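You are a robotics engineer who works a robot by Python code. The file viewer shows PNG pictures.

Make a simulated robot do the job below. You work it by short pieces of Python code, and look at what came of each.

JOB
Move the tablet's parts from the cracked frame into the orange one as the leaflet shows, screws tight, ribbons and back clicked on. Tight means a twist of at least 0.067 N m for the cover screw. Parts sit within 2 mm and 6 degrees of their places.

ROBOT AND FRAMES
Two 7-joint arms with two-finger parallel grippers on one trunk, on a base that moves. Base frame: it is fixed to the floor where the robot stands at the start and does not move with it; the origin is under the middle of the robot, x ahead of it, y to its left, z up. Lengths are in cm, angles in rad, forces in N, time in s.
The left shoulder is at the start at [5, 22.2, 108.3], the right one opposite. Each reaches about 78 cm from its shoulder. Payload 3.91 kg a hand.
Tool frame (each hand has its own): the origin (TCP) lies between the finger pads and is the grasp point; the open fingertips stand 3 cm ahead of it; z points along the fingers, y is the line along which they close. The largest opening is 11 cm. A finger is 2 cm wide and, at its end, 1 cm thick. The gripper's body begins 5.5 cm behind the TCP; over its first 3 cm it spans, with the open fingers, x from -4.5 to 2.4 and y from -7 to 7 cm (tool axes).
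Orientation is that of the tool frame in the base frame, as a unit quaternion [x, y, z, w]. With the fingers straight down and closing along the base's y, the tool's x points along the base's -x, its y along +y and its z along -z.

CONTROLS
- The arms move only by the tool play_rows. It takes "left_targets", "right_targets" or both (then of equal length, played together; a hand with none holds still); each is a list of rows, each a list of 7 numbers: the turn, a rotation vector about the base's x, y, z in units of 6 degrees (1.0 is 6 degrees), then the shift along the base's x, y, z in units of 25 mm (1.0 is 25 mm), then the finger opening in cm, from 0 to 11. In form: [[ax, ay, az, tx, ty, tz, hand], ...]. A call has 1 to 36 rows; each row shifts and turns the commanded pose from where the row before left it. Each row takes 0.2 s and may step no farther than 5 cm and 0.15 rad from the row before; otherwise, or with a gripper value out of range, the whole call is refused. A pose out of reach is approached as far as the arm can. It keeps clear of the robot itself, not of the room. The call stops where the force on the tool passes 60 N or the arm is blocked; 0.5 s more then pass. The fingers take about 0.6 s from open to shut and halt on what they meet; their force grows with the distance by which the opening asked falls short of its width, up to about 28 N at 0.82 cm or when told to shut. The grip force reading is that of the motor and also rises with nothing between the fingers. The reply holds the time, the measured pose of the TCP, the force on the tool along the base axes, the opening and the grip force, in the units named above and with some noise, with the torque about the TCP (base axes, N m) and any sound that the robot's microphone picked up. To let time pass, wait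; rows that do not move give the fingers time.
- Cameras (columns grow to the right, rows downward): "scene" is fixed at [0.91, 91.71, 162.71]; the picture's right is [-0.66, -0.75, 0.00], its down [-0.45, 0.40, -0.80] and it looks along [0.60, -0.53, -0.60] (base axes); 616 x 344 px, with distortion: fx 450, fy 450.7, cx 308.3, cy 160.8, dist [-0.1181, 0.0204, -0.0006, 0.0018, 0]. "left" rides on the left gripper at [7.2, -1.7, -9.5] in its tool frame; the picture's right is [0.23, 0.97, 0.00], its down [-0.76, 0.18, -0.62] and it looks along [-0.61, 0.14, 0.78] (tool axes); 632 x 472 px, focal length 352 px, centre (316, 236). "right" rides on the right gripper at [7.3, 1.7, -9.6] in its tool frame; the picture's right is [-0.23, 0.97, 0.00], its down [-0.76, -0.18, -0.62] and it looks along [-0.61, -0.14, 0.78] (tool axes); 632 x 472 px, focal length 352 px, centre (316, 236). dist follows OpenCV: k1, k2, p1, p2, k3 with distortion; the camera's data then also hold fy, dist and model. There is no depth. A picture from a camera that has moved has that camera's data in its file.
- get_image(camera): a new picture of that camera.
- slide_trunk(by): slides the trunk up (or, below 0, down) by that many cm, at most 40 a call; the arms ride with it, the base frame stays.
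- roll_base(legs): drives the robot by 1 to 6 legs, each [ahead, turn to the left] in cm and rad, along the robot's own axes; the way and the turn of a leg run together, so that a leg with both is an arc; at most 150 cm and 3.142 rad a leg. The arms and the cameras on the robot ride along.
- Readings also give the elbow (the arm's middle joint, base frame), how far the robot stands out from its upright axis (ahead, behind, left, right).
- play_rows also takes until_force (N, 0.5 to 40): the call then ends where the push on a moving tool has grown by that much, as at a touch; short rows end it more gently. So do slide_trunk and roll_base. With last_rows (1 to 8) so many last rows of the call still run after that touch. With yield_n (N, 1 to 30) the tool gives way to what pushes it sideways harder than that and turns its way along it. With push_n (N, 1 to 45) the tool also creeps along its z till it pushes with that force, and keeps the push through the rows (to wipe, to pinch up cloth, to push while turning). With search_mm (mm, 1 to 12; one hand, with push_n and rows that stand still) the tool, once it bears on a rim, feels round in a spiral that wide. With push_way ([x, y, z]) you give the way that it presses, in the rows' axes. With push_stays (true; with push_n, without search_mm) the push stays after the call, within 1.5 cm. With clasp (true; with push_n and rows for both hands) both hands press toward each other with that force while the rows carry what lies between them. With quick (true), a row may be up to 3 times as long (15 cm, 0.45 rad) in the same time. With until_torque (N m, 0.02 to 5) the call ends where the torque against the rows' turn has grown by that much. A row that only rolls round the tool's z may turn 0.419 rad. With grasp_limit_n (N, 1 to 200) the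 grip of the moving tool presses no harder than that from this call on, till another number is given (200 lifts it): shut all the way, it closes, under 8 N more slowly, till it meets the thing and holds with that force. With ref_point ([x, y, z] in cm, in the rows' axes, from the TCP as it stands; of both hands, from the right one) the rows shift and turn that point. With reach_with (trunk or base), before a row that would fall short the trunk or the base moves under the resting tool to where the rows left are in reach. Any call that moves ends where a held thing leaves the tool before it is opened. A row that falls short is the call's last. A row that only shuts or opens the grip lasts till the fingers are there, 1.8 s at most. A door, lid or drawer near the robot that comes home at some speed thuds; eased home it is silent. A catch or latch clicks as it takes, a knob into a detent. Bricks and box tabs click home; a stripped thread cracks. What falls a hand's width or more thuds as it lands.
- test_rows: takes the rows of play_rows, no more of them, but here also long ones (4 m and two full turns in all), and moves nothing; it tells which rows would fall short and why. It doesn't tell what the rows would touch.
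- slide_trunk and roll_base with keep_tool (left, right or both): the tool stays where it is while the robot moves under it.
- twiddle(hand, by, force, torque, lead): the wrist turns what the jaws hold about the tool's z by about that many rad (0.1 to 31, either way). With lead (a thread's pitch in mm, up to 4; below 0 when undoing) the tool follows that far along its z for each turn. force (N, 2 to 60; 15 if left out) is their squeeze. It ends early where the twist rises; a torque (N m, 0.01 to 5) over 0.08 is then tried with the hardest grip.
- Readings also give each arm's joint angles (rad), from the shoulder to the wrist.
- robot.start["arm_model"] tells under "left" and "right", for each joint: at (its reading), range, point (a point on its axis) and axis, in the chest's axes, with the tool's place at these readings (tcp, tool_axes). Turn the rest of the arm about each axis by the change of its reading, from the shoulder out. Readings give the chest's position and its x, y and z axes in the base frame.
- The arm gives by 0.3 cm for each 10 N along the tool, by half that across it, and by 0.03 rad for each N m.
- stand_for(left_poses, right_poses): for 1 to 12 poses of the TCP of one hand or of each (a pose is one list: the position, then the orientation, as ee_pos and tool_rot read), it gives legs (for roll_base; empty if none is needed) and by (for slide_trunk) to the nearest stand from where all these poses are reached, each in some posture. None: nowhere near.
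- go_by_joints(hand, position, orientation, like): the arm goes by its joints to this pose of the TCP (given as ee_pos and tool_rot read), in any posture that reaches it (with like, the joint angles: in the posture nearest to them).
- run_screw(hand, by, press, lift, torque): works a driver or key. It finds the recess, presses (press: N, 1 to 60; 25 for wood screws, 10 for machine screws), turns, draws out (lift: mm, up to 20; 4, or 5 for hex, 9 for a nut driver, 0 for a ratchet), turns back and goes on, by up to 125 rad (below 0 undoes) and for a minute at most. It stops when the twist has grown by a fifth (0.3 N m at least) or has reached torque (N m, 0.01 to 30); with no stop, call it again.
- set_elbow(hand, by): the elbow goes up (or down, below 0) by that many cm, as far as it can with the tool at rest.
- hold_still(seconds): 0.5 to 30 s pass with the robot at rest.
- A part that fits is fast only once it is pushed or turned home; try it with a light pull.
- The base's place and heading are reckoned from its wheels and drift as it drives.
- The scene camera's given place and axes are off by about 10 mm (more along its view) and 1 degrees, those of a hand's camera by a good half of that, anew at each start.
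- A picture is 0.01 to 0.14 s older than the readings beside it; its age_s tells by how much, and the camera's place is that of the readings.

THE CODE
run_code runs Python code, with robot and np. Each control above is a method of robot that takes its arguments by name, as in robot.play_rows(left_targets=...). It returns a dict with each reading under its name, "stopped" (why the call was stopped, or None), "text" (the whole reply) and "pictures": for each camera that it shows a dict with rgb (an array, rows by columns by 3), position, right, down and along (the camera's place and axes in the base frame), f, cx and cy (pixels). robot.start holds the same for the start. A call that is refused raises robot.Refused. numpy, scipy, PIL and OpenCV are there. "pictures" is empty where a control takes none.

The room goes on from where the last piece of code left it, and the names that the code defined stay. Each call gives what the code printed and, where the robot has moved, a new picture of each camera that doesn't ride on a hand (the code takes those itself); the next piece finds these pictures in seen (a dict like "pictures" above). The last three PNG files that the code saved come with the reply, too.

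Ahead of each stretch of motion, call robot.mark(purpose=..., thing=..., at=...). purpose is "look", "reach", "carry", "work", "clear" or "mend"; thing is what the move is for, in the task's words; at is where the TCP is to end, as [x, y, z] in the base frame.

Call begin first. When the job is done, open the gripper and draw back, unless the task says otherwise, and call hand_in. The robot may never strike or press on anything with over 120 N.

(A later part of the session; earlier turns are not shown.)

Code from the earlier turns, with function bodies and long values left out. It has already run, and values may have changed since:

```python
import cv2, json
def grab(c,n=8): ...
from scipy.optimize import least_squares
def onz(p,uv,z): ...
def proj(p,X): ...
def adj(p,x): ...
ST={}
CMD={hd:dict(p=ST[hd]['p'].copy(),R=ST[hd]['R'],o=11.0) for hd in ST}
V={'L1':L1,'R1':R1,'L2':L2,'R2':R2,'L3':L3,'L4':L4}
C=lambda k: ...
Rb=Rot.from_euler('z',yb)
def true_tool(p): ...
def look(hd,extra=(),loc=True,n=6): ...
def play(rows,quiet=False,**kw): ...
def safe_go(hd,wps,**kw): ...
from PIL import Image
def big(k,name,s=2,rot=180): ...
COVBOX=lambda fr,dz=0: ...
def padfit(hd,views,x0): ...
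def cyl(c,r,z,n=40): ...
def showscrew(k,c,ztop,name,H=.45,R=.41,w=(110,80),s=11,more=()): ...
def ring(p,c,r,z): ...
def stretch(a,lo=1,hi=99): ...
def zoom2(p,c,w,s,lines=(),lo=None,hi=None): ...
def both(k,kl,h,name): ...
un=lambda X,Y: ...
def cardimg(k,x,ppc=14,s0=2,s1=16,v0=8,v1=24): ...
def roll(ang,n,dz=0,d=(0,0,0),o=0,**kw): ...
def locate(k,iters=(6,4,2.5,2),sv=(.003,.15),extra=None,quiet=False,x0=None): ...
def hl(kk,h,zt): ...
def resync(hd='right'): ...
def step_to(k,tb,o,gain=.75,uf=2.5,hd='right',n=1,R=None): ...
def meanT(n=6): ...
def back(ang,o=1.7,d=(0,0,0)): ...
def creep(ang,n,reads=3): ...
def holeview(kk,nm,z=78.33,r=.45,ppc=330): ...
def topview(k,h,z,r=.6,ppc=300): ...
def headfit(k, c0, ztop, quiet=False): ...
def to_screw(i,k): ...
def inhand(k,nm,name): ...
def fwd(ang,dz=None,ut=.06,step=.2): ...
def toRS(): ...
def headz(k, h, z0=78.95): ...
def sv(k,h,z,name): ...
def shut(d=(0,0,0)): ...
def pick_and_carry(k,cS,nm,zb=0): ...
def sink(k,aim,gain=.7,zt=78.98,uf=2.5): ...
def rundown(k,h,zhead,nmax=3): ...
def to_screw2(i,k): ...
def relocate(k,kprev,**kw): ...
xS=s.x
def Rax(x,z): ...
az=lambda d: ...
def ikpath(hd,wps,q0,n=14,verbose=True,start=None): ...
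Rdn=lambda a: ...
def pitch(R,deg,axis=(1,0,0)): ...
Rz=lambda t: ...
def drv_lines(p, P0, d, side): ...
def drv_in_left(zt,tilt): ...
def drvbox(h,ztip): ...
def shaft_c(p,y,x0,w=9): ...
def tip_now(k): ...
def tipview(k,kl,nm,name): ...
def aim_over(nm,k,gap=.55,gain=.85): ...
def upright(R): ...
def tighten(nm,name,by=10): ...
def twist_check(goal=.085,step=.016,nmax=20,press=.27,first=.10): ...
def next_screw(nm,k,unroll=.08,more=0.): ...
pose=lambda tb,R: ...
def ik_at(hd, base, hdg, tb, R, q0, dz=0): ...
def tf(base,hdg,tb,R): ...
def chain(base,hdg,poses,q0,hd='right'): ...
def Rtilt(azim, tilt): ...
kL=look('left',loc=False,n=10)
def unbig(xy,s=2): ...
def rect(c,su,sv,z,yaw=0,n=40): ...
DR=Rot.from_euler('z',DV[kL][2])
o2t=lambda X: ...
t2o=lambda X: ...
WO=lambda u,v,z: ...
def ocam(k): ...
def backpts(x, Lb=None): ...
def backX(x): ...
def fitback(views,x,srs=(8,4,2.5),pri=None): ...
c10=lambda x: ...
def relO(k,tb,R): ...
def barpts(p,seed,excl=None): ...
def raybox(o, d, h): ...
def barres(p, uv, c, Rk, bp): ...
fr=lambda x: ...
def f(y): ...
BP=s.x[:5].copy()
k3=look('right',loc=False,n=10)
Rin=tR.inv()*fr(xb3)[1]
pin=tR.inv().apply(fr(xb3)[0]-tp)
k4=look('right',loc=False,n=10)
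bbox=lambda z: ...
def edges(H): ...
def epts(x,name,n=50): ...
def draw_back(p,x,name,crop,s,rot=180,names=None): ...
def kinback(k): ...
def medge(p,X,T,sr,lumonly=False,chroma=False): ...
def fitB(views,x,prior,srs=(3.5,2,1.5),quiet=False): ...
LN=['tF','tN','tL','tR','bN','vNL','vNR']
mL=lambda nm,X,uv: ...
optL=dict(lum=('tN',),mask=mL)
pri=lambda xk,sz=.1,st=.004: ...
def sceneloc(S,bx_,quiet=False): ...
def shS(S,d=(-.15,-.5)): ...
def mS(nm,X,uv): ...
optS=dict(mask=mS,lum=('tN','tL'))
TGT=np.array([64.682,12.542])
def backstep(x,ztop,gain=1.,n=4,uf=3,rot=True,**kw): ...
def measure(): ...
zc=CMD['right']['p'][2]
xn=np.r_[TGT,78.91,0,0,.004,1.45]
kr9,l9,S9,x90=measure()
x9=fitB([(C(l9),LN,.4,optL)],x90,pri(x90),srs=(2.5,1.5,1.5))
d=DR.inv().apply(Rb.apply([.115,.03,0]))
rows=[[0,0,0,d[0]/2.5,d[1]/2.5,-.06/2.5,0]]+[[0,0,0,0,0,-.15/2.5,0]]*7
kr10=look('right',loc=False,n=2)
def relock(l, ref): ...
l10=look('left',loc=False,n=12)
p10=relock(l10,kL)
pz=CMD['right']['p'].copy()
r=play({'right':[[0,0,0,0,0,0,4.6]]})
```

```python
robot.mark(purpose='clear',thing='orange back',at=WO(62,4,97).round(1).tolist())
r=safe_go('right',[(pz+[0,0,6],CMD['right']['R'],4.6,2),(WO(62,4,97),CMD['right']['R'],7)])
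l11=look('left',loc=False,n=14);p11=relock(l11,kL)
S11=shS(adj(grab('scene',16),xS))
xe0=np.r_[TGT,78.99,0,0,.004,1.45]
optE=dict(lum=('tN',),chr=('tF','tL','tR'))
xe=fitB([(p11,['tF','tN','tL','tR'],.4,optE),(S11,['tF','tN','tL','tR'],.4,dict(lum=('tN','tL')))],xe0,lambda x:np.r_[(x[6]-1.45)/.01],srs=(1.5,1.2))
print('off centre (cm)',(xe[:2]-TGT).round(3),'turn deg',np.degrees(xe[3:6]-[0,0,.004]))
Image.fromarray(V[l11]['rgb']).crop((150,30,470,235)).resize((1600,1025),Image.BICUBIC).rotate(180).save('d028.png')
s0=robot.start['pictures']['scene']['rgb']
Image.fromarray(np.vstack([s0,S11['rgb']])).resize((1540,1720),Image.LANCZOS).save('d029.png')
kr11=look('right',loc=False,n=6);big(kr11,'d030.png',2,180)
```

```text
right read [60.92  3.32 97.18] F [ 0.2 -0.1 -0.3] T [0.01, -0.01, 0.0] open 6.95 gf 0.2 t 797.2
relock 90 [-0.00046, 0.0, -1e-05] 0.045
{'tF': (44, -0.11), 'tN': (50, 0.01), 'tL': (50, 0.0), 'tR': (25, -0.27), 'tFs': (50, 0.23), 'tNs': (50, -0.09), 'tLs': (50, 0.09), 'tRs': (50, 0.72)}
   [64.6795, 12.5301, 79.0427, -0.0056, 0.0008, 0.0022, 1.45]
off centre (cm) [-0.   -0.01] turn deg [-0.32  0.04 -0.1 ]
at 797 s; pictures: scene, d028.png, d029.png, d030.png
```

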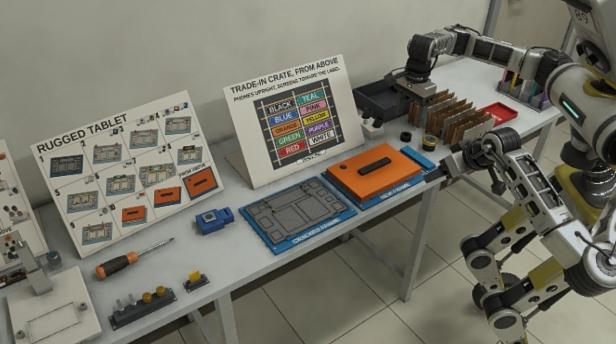

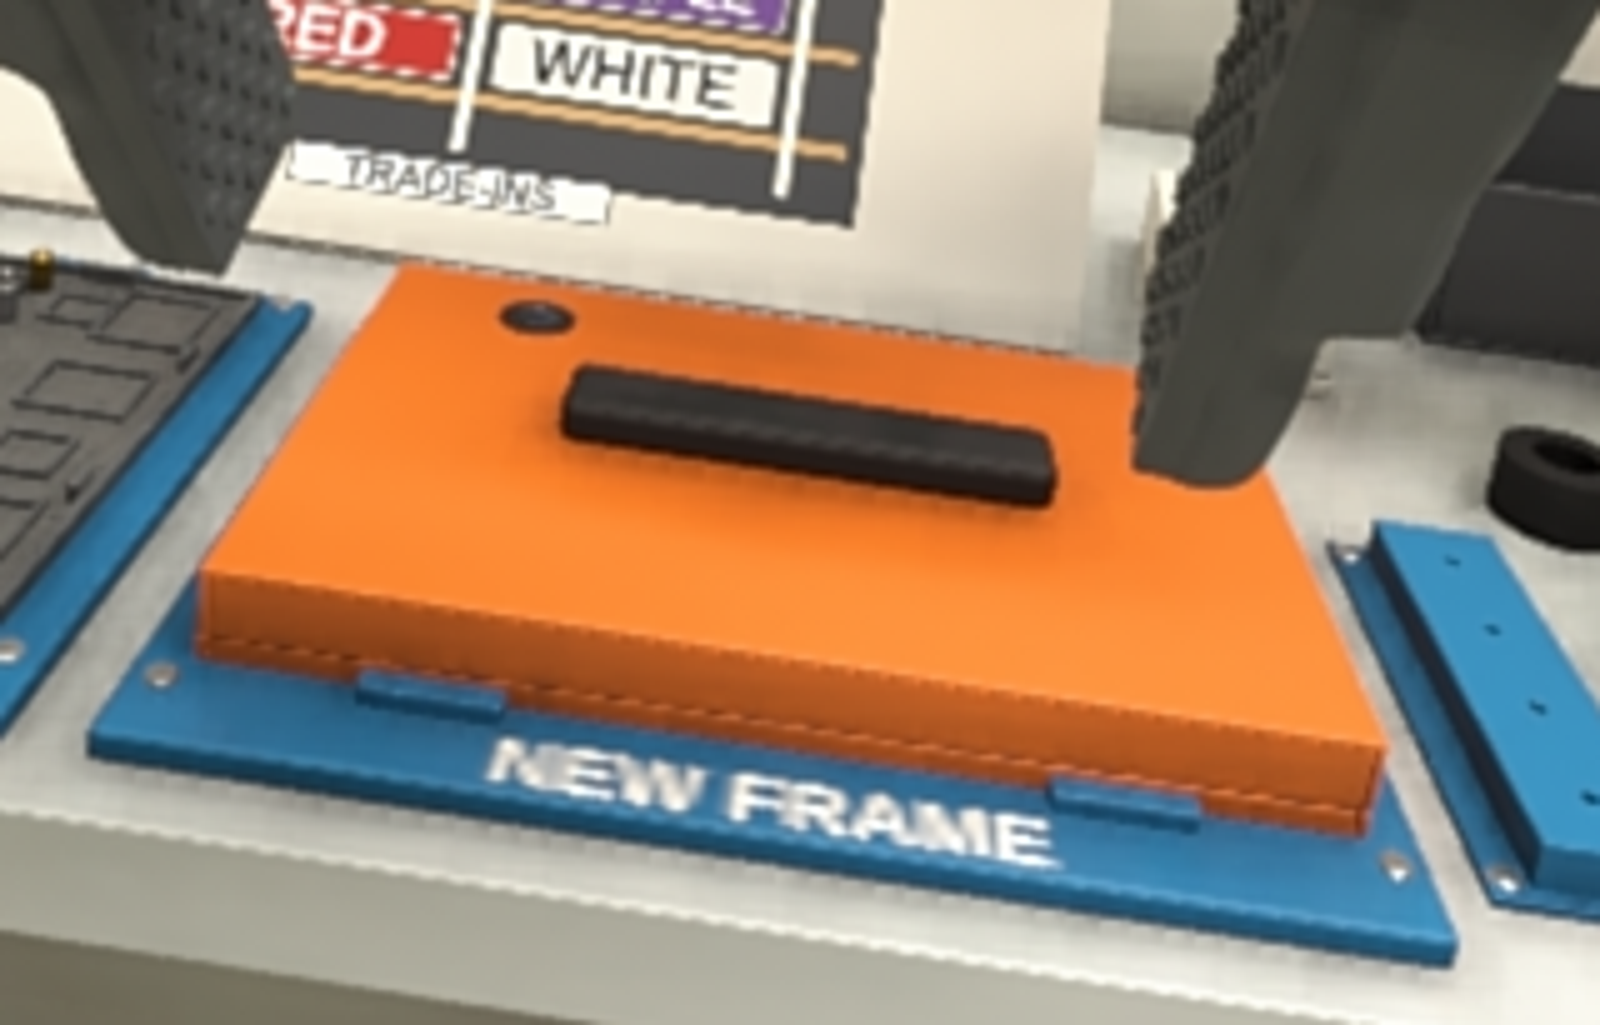

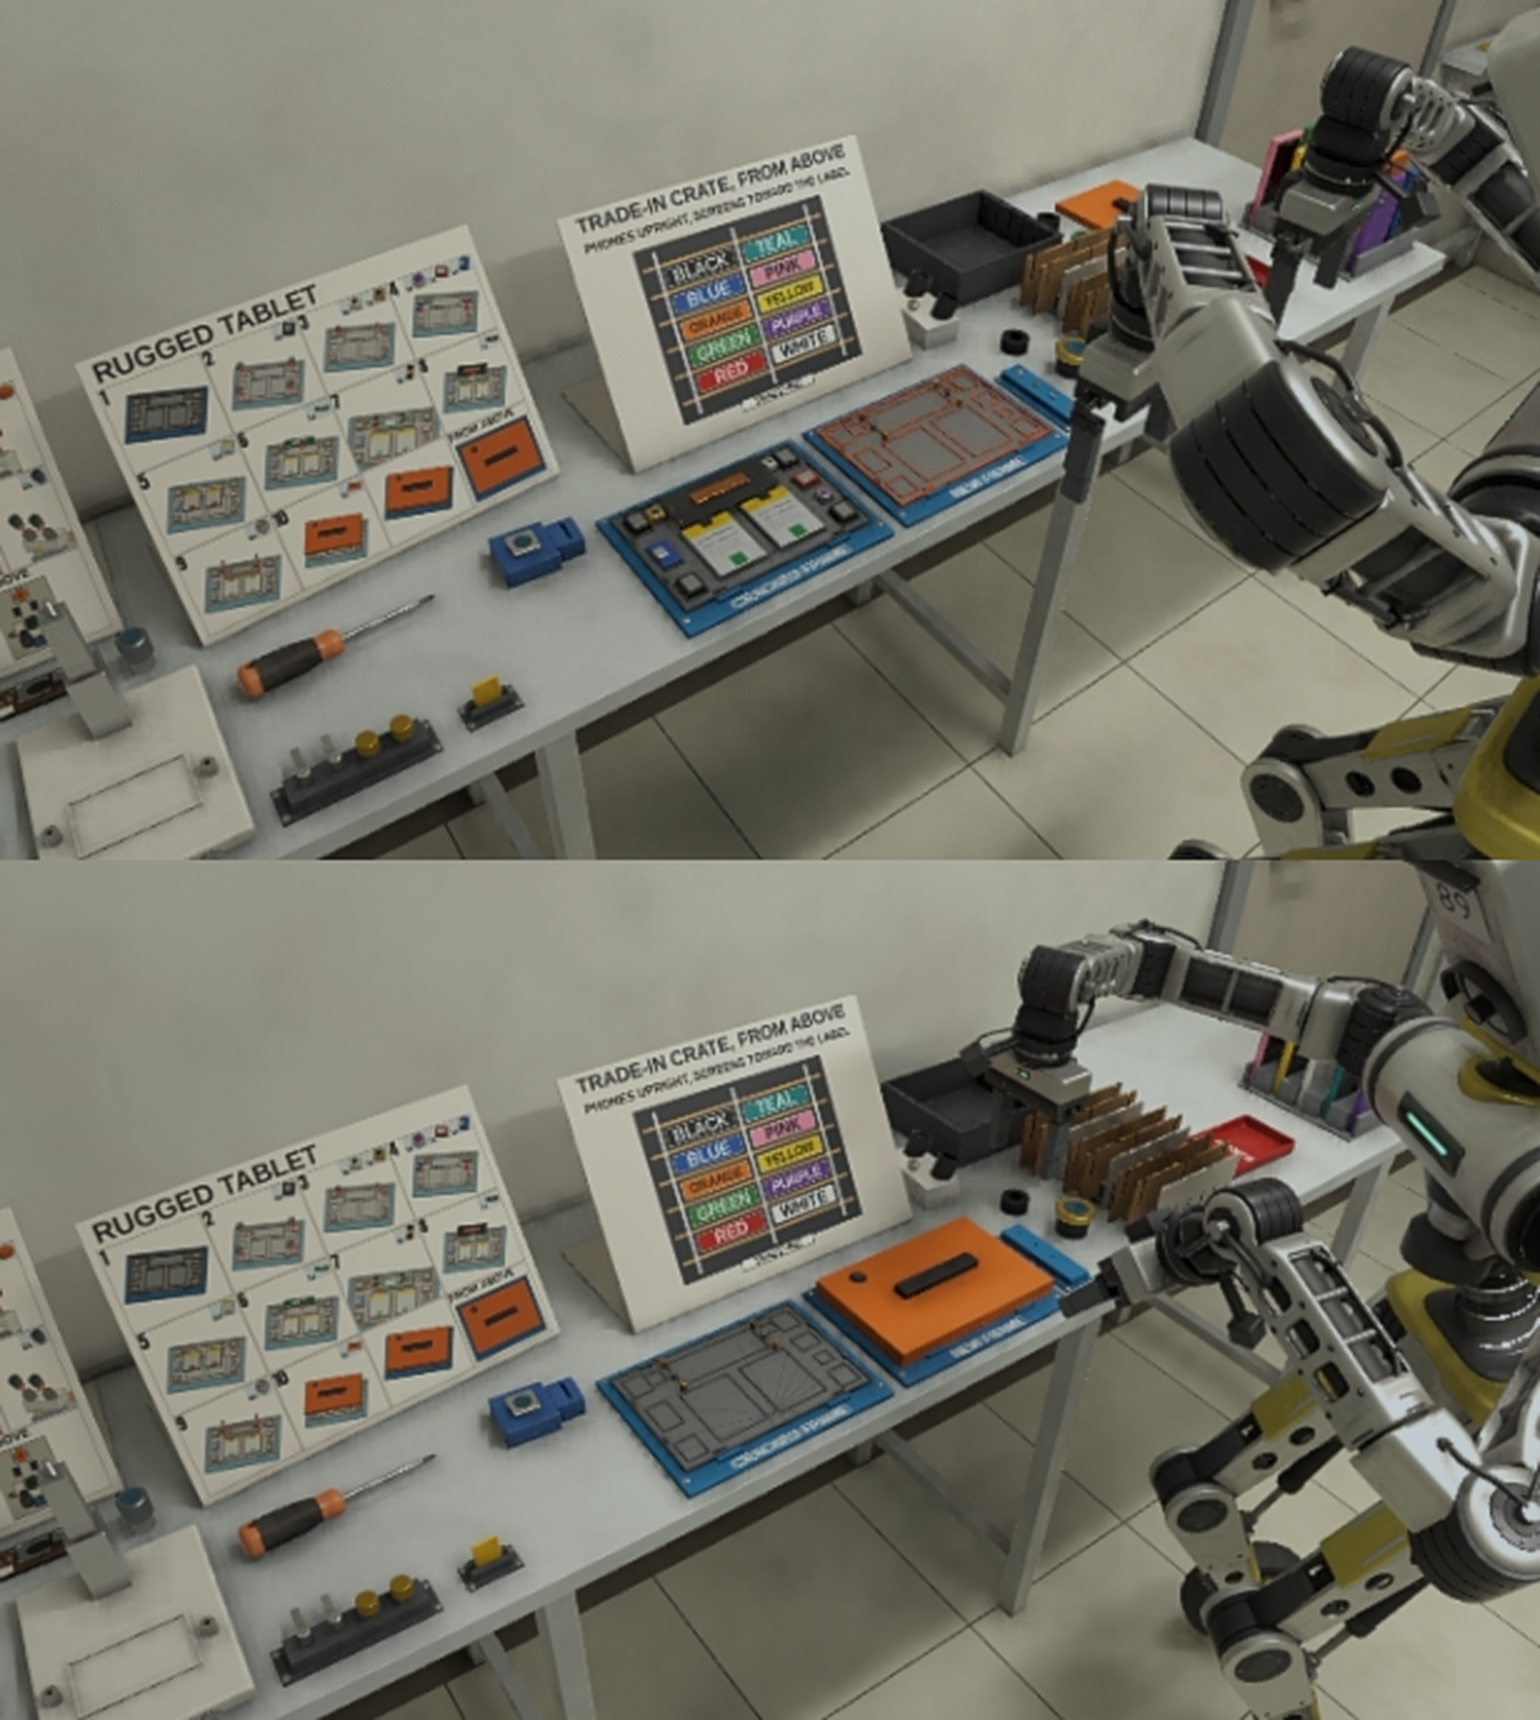

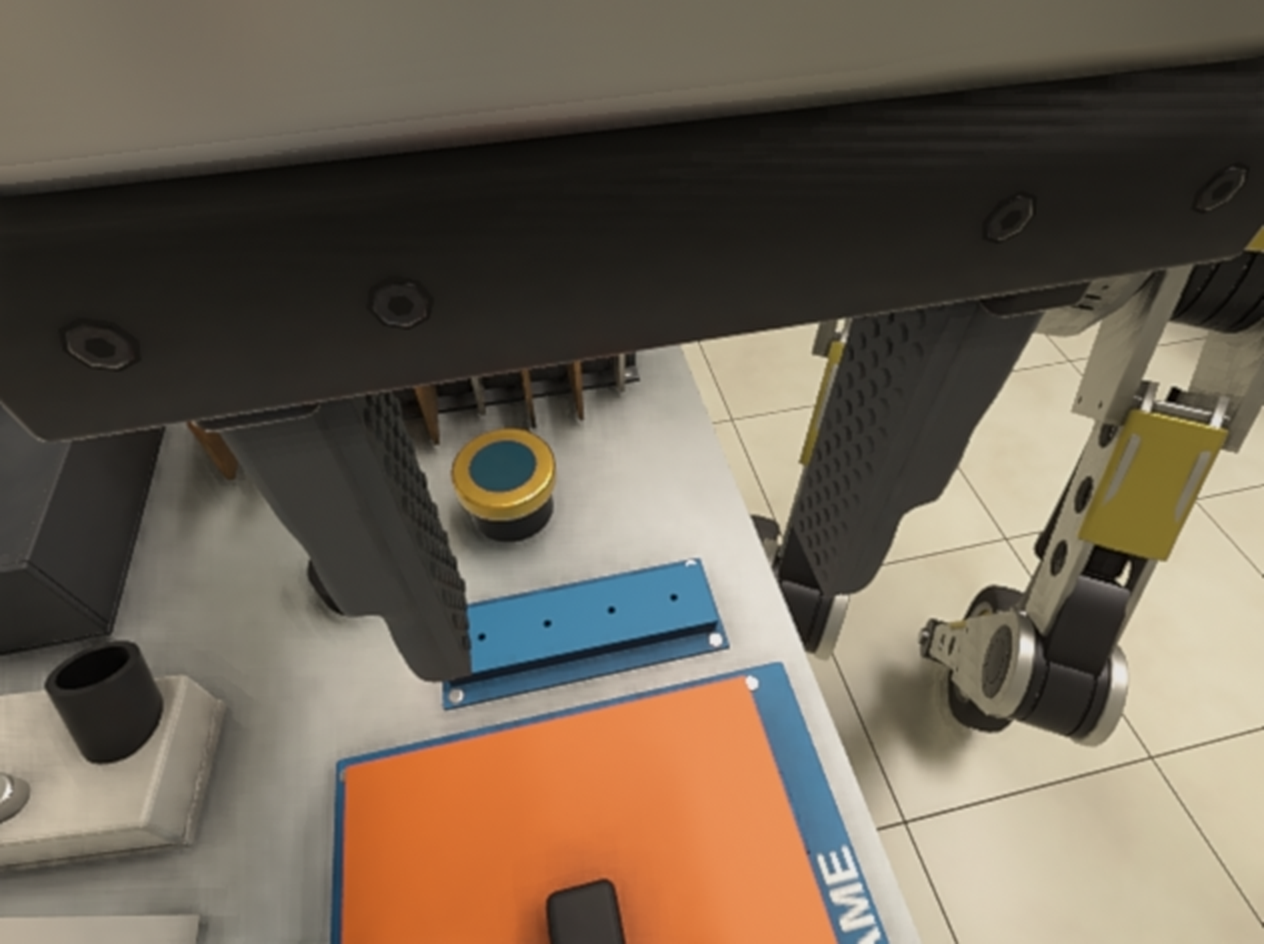

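Request:
hand_in()

```text
Handed in.
```

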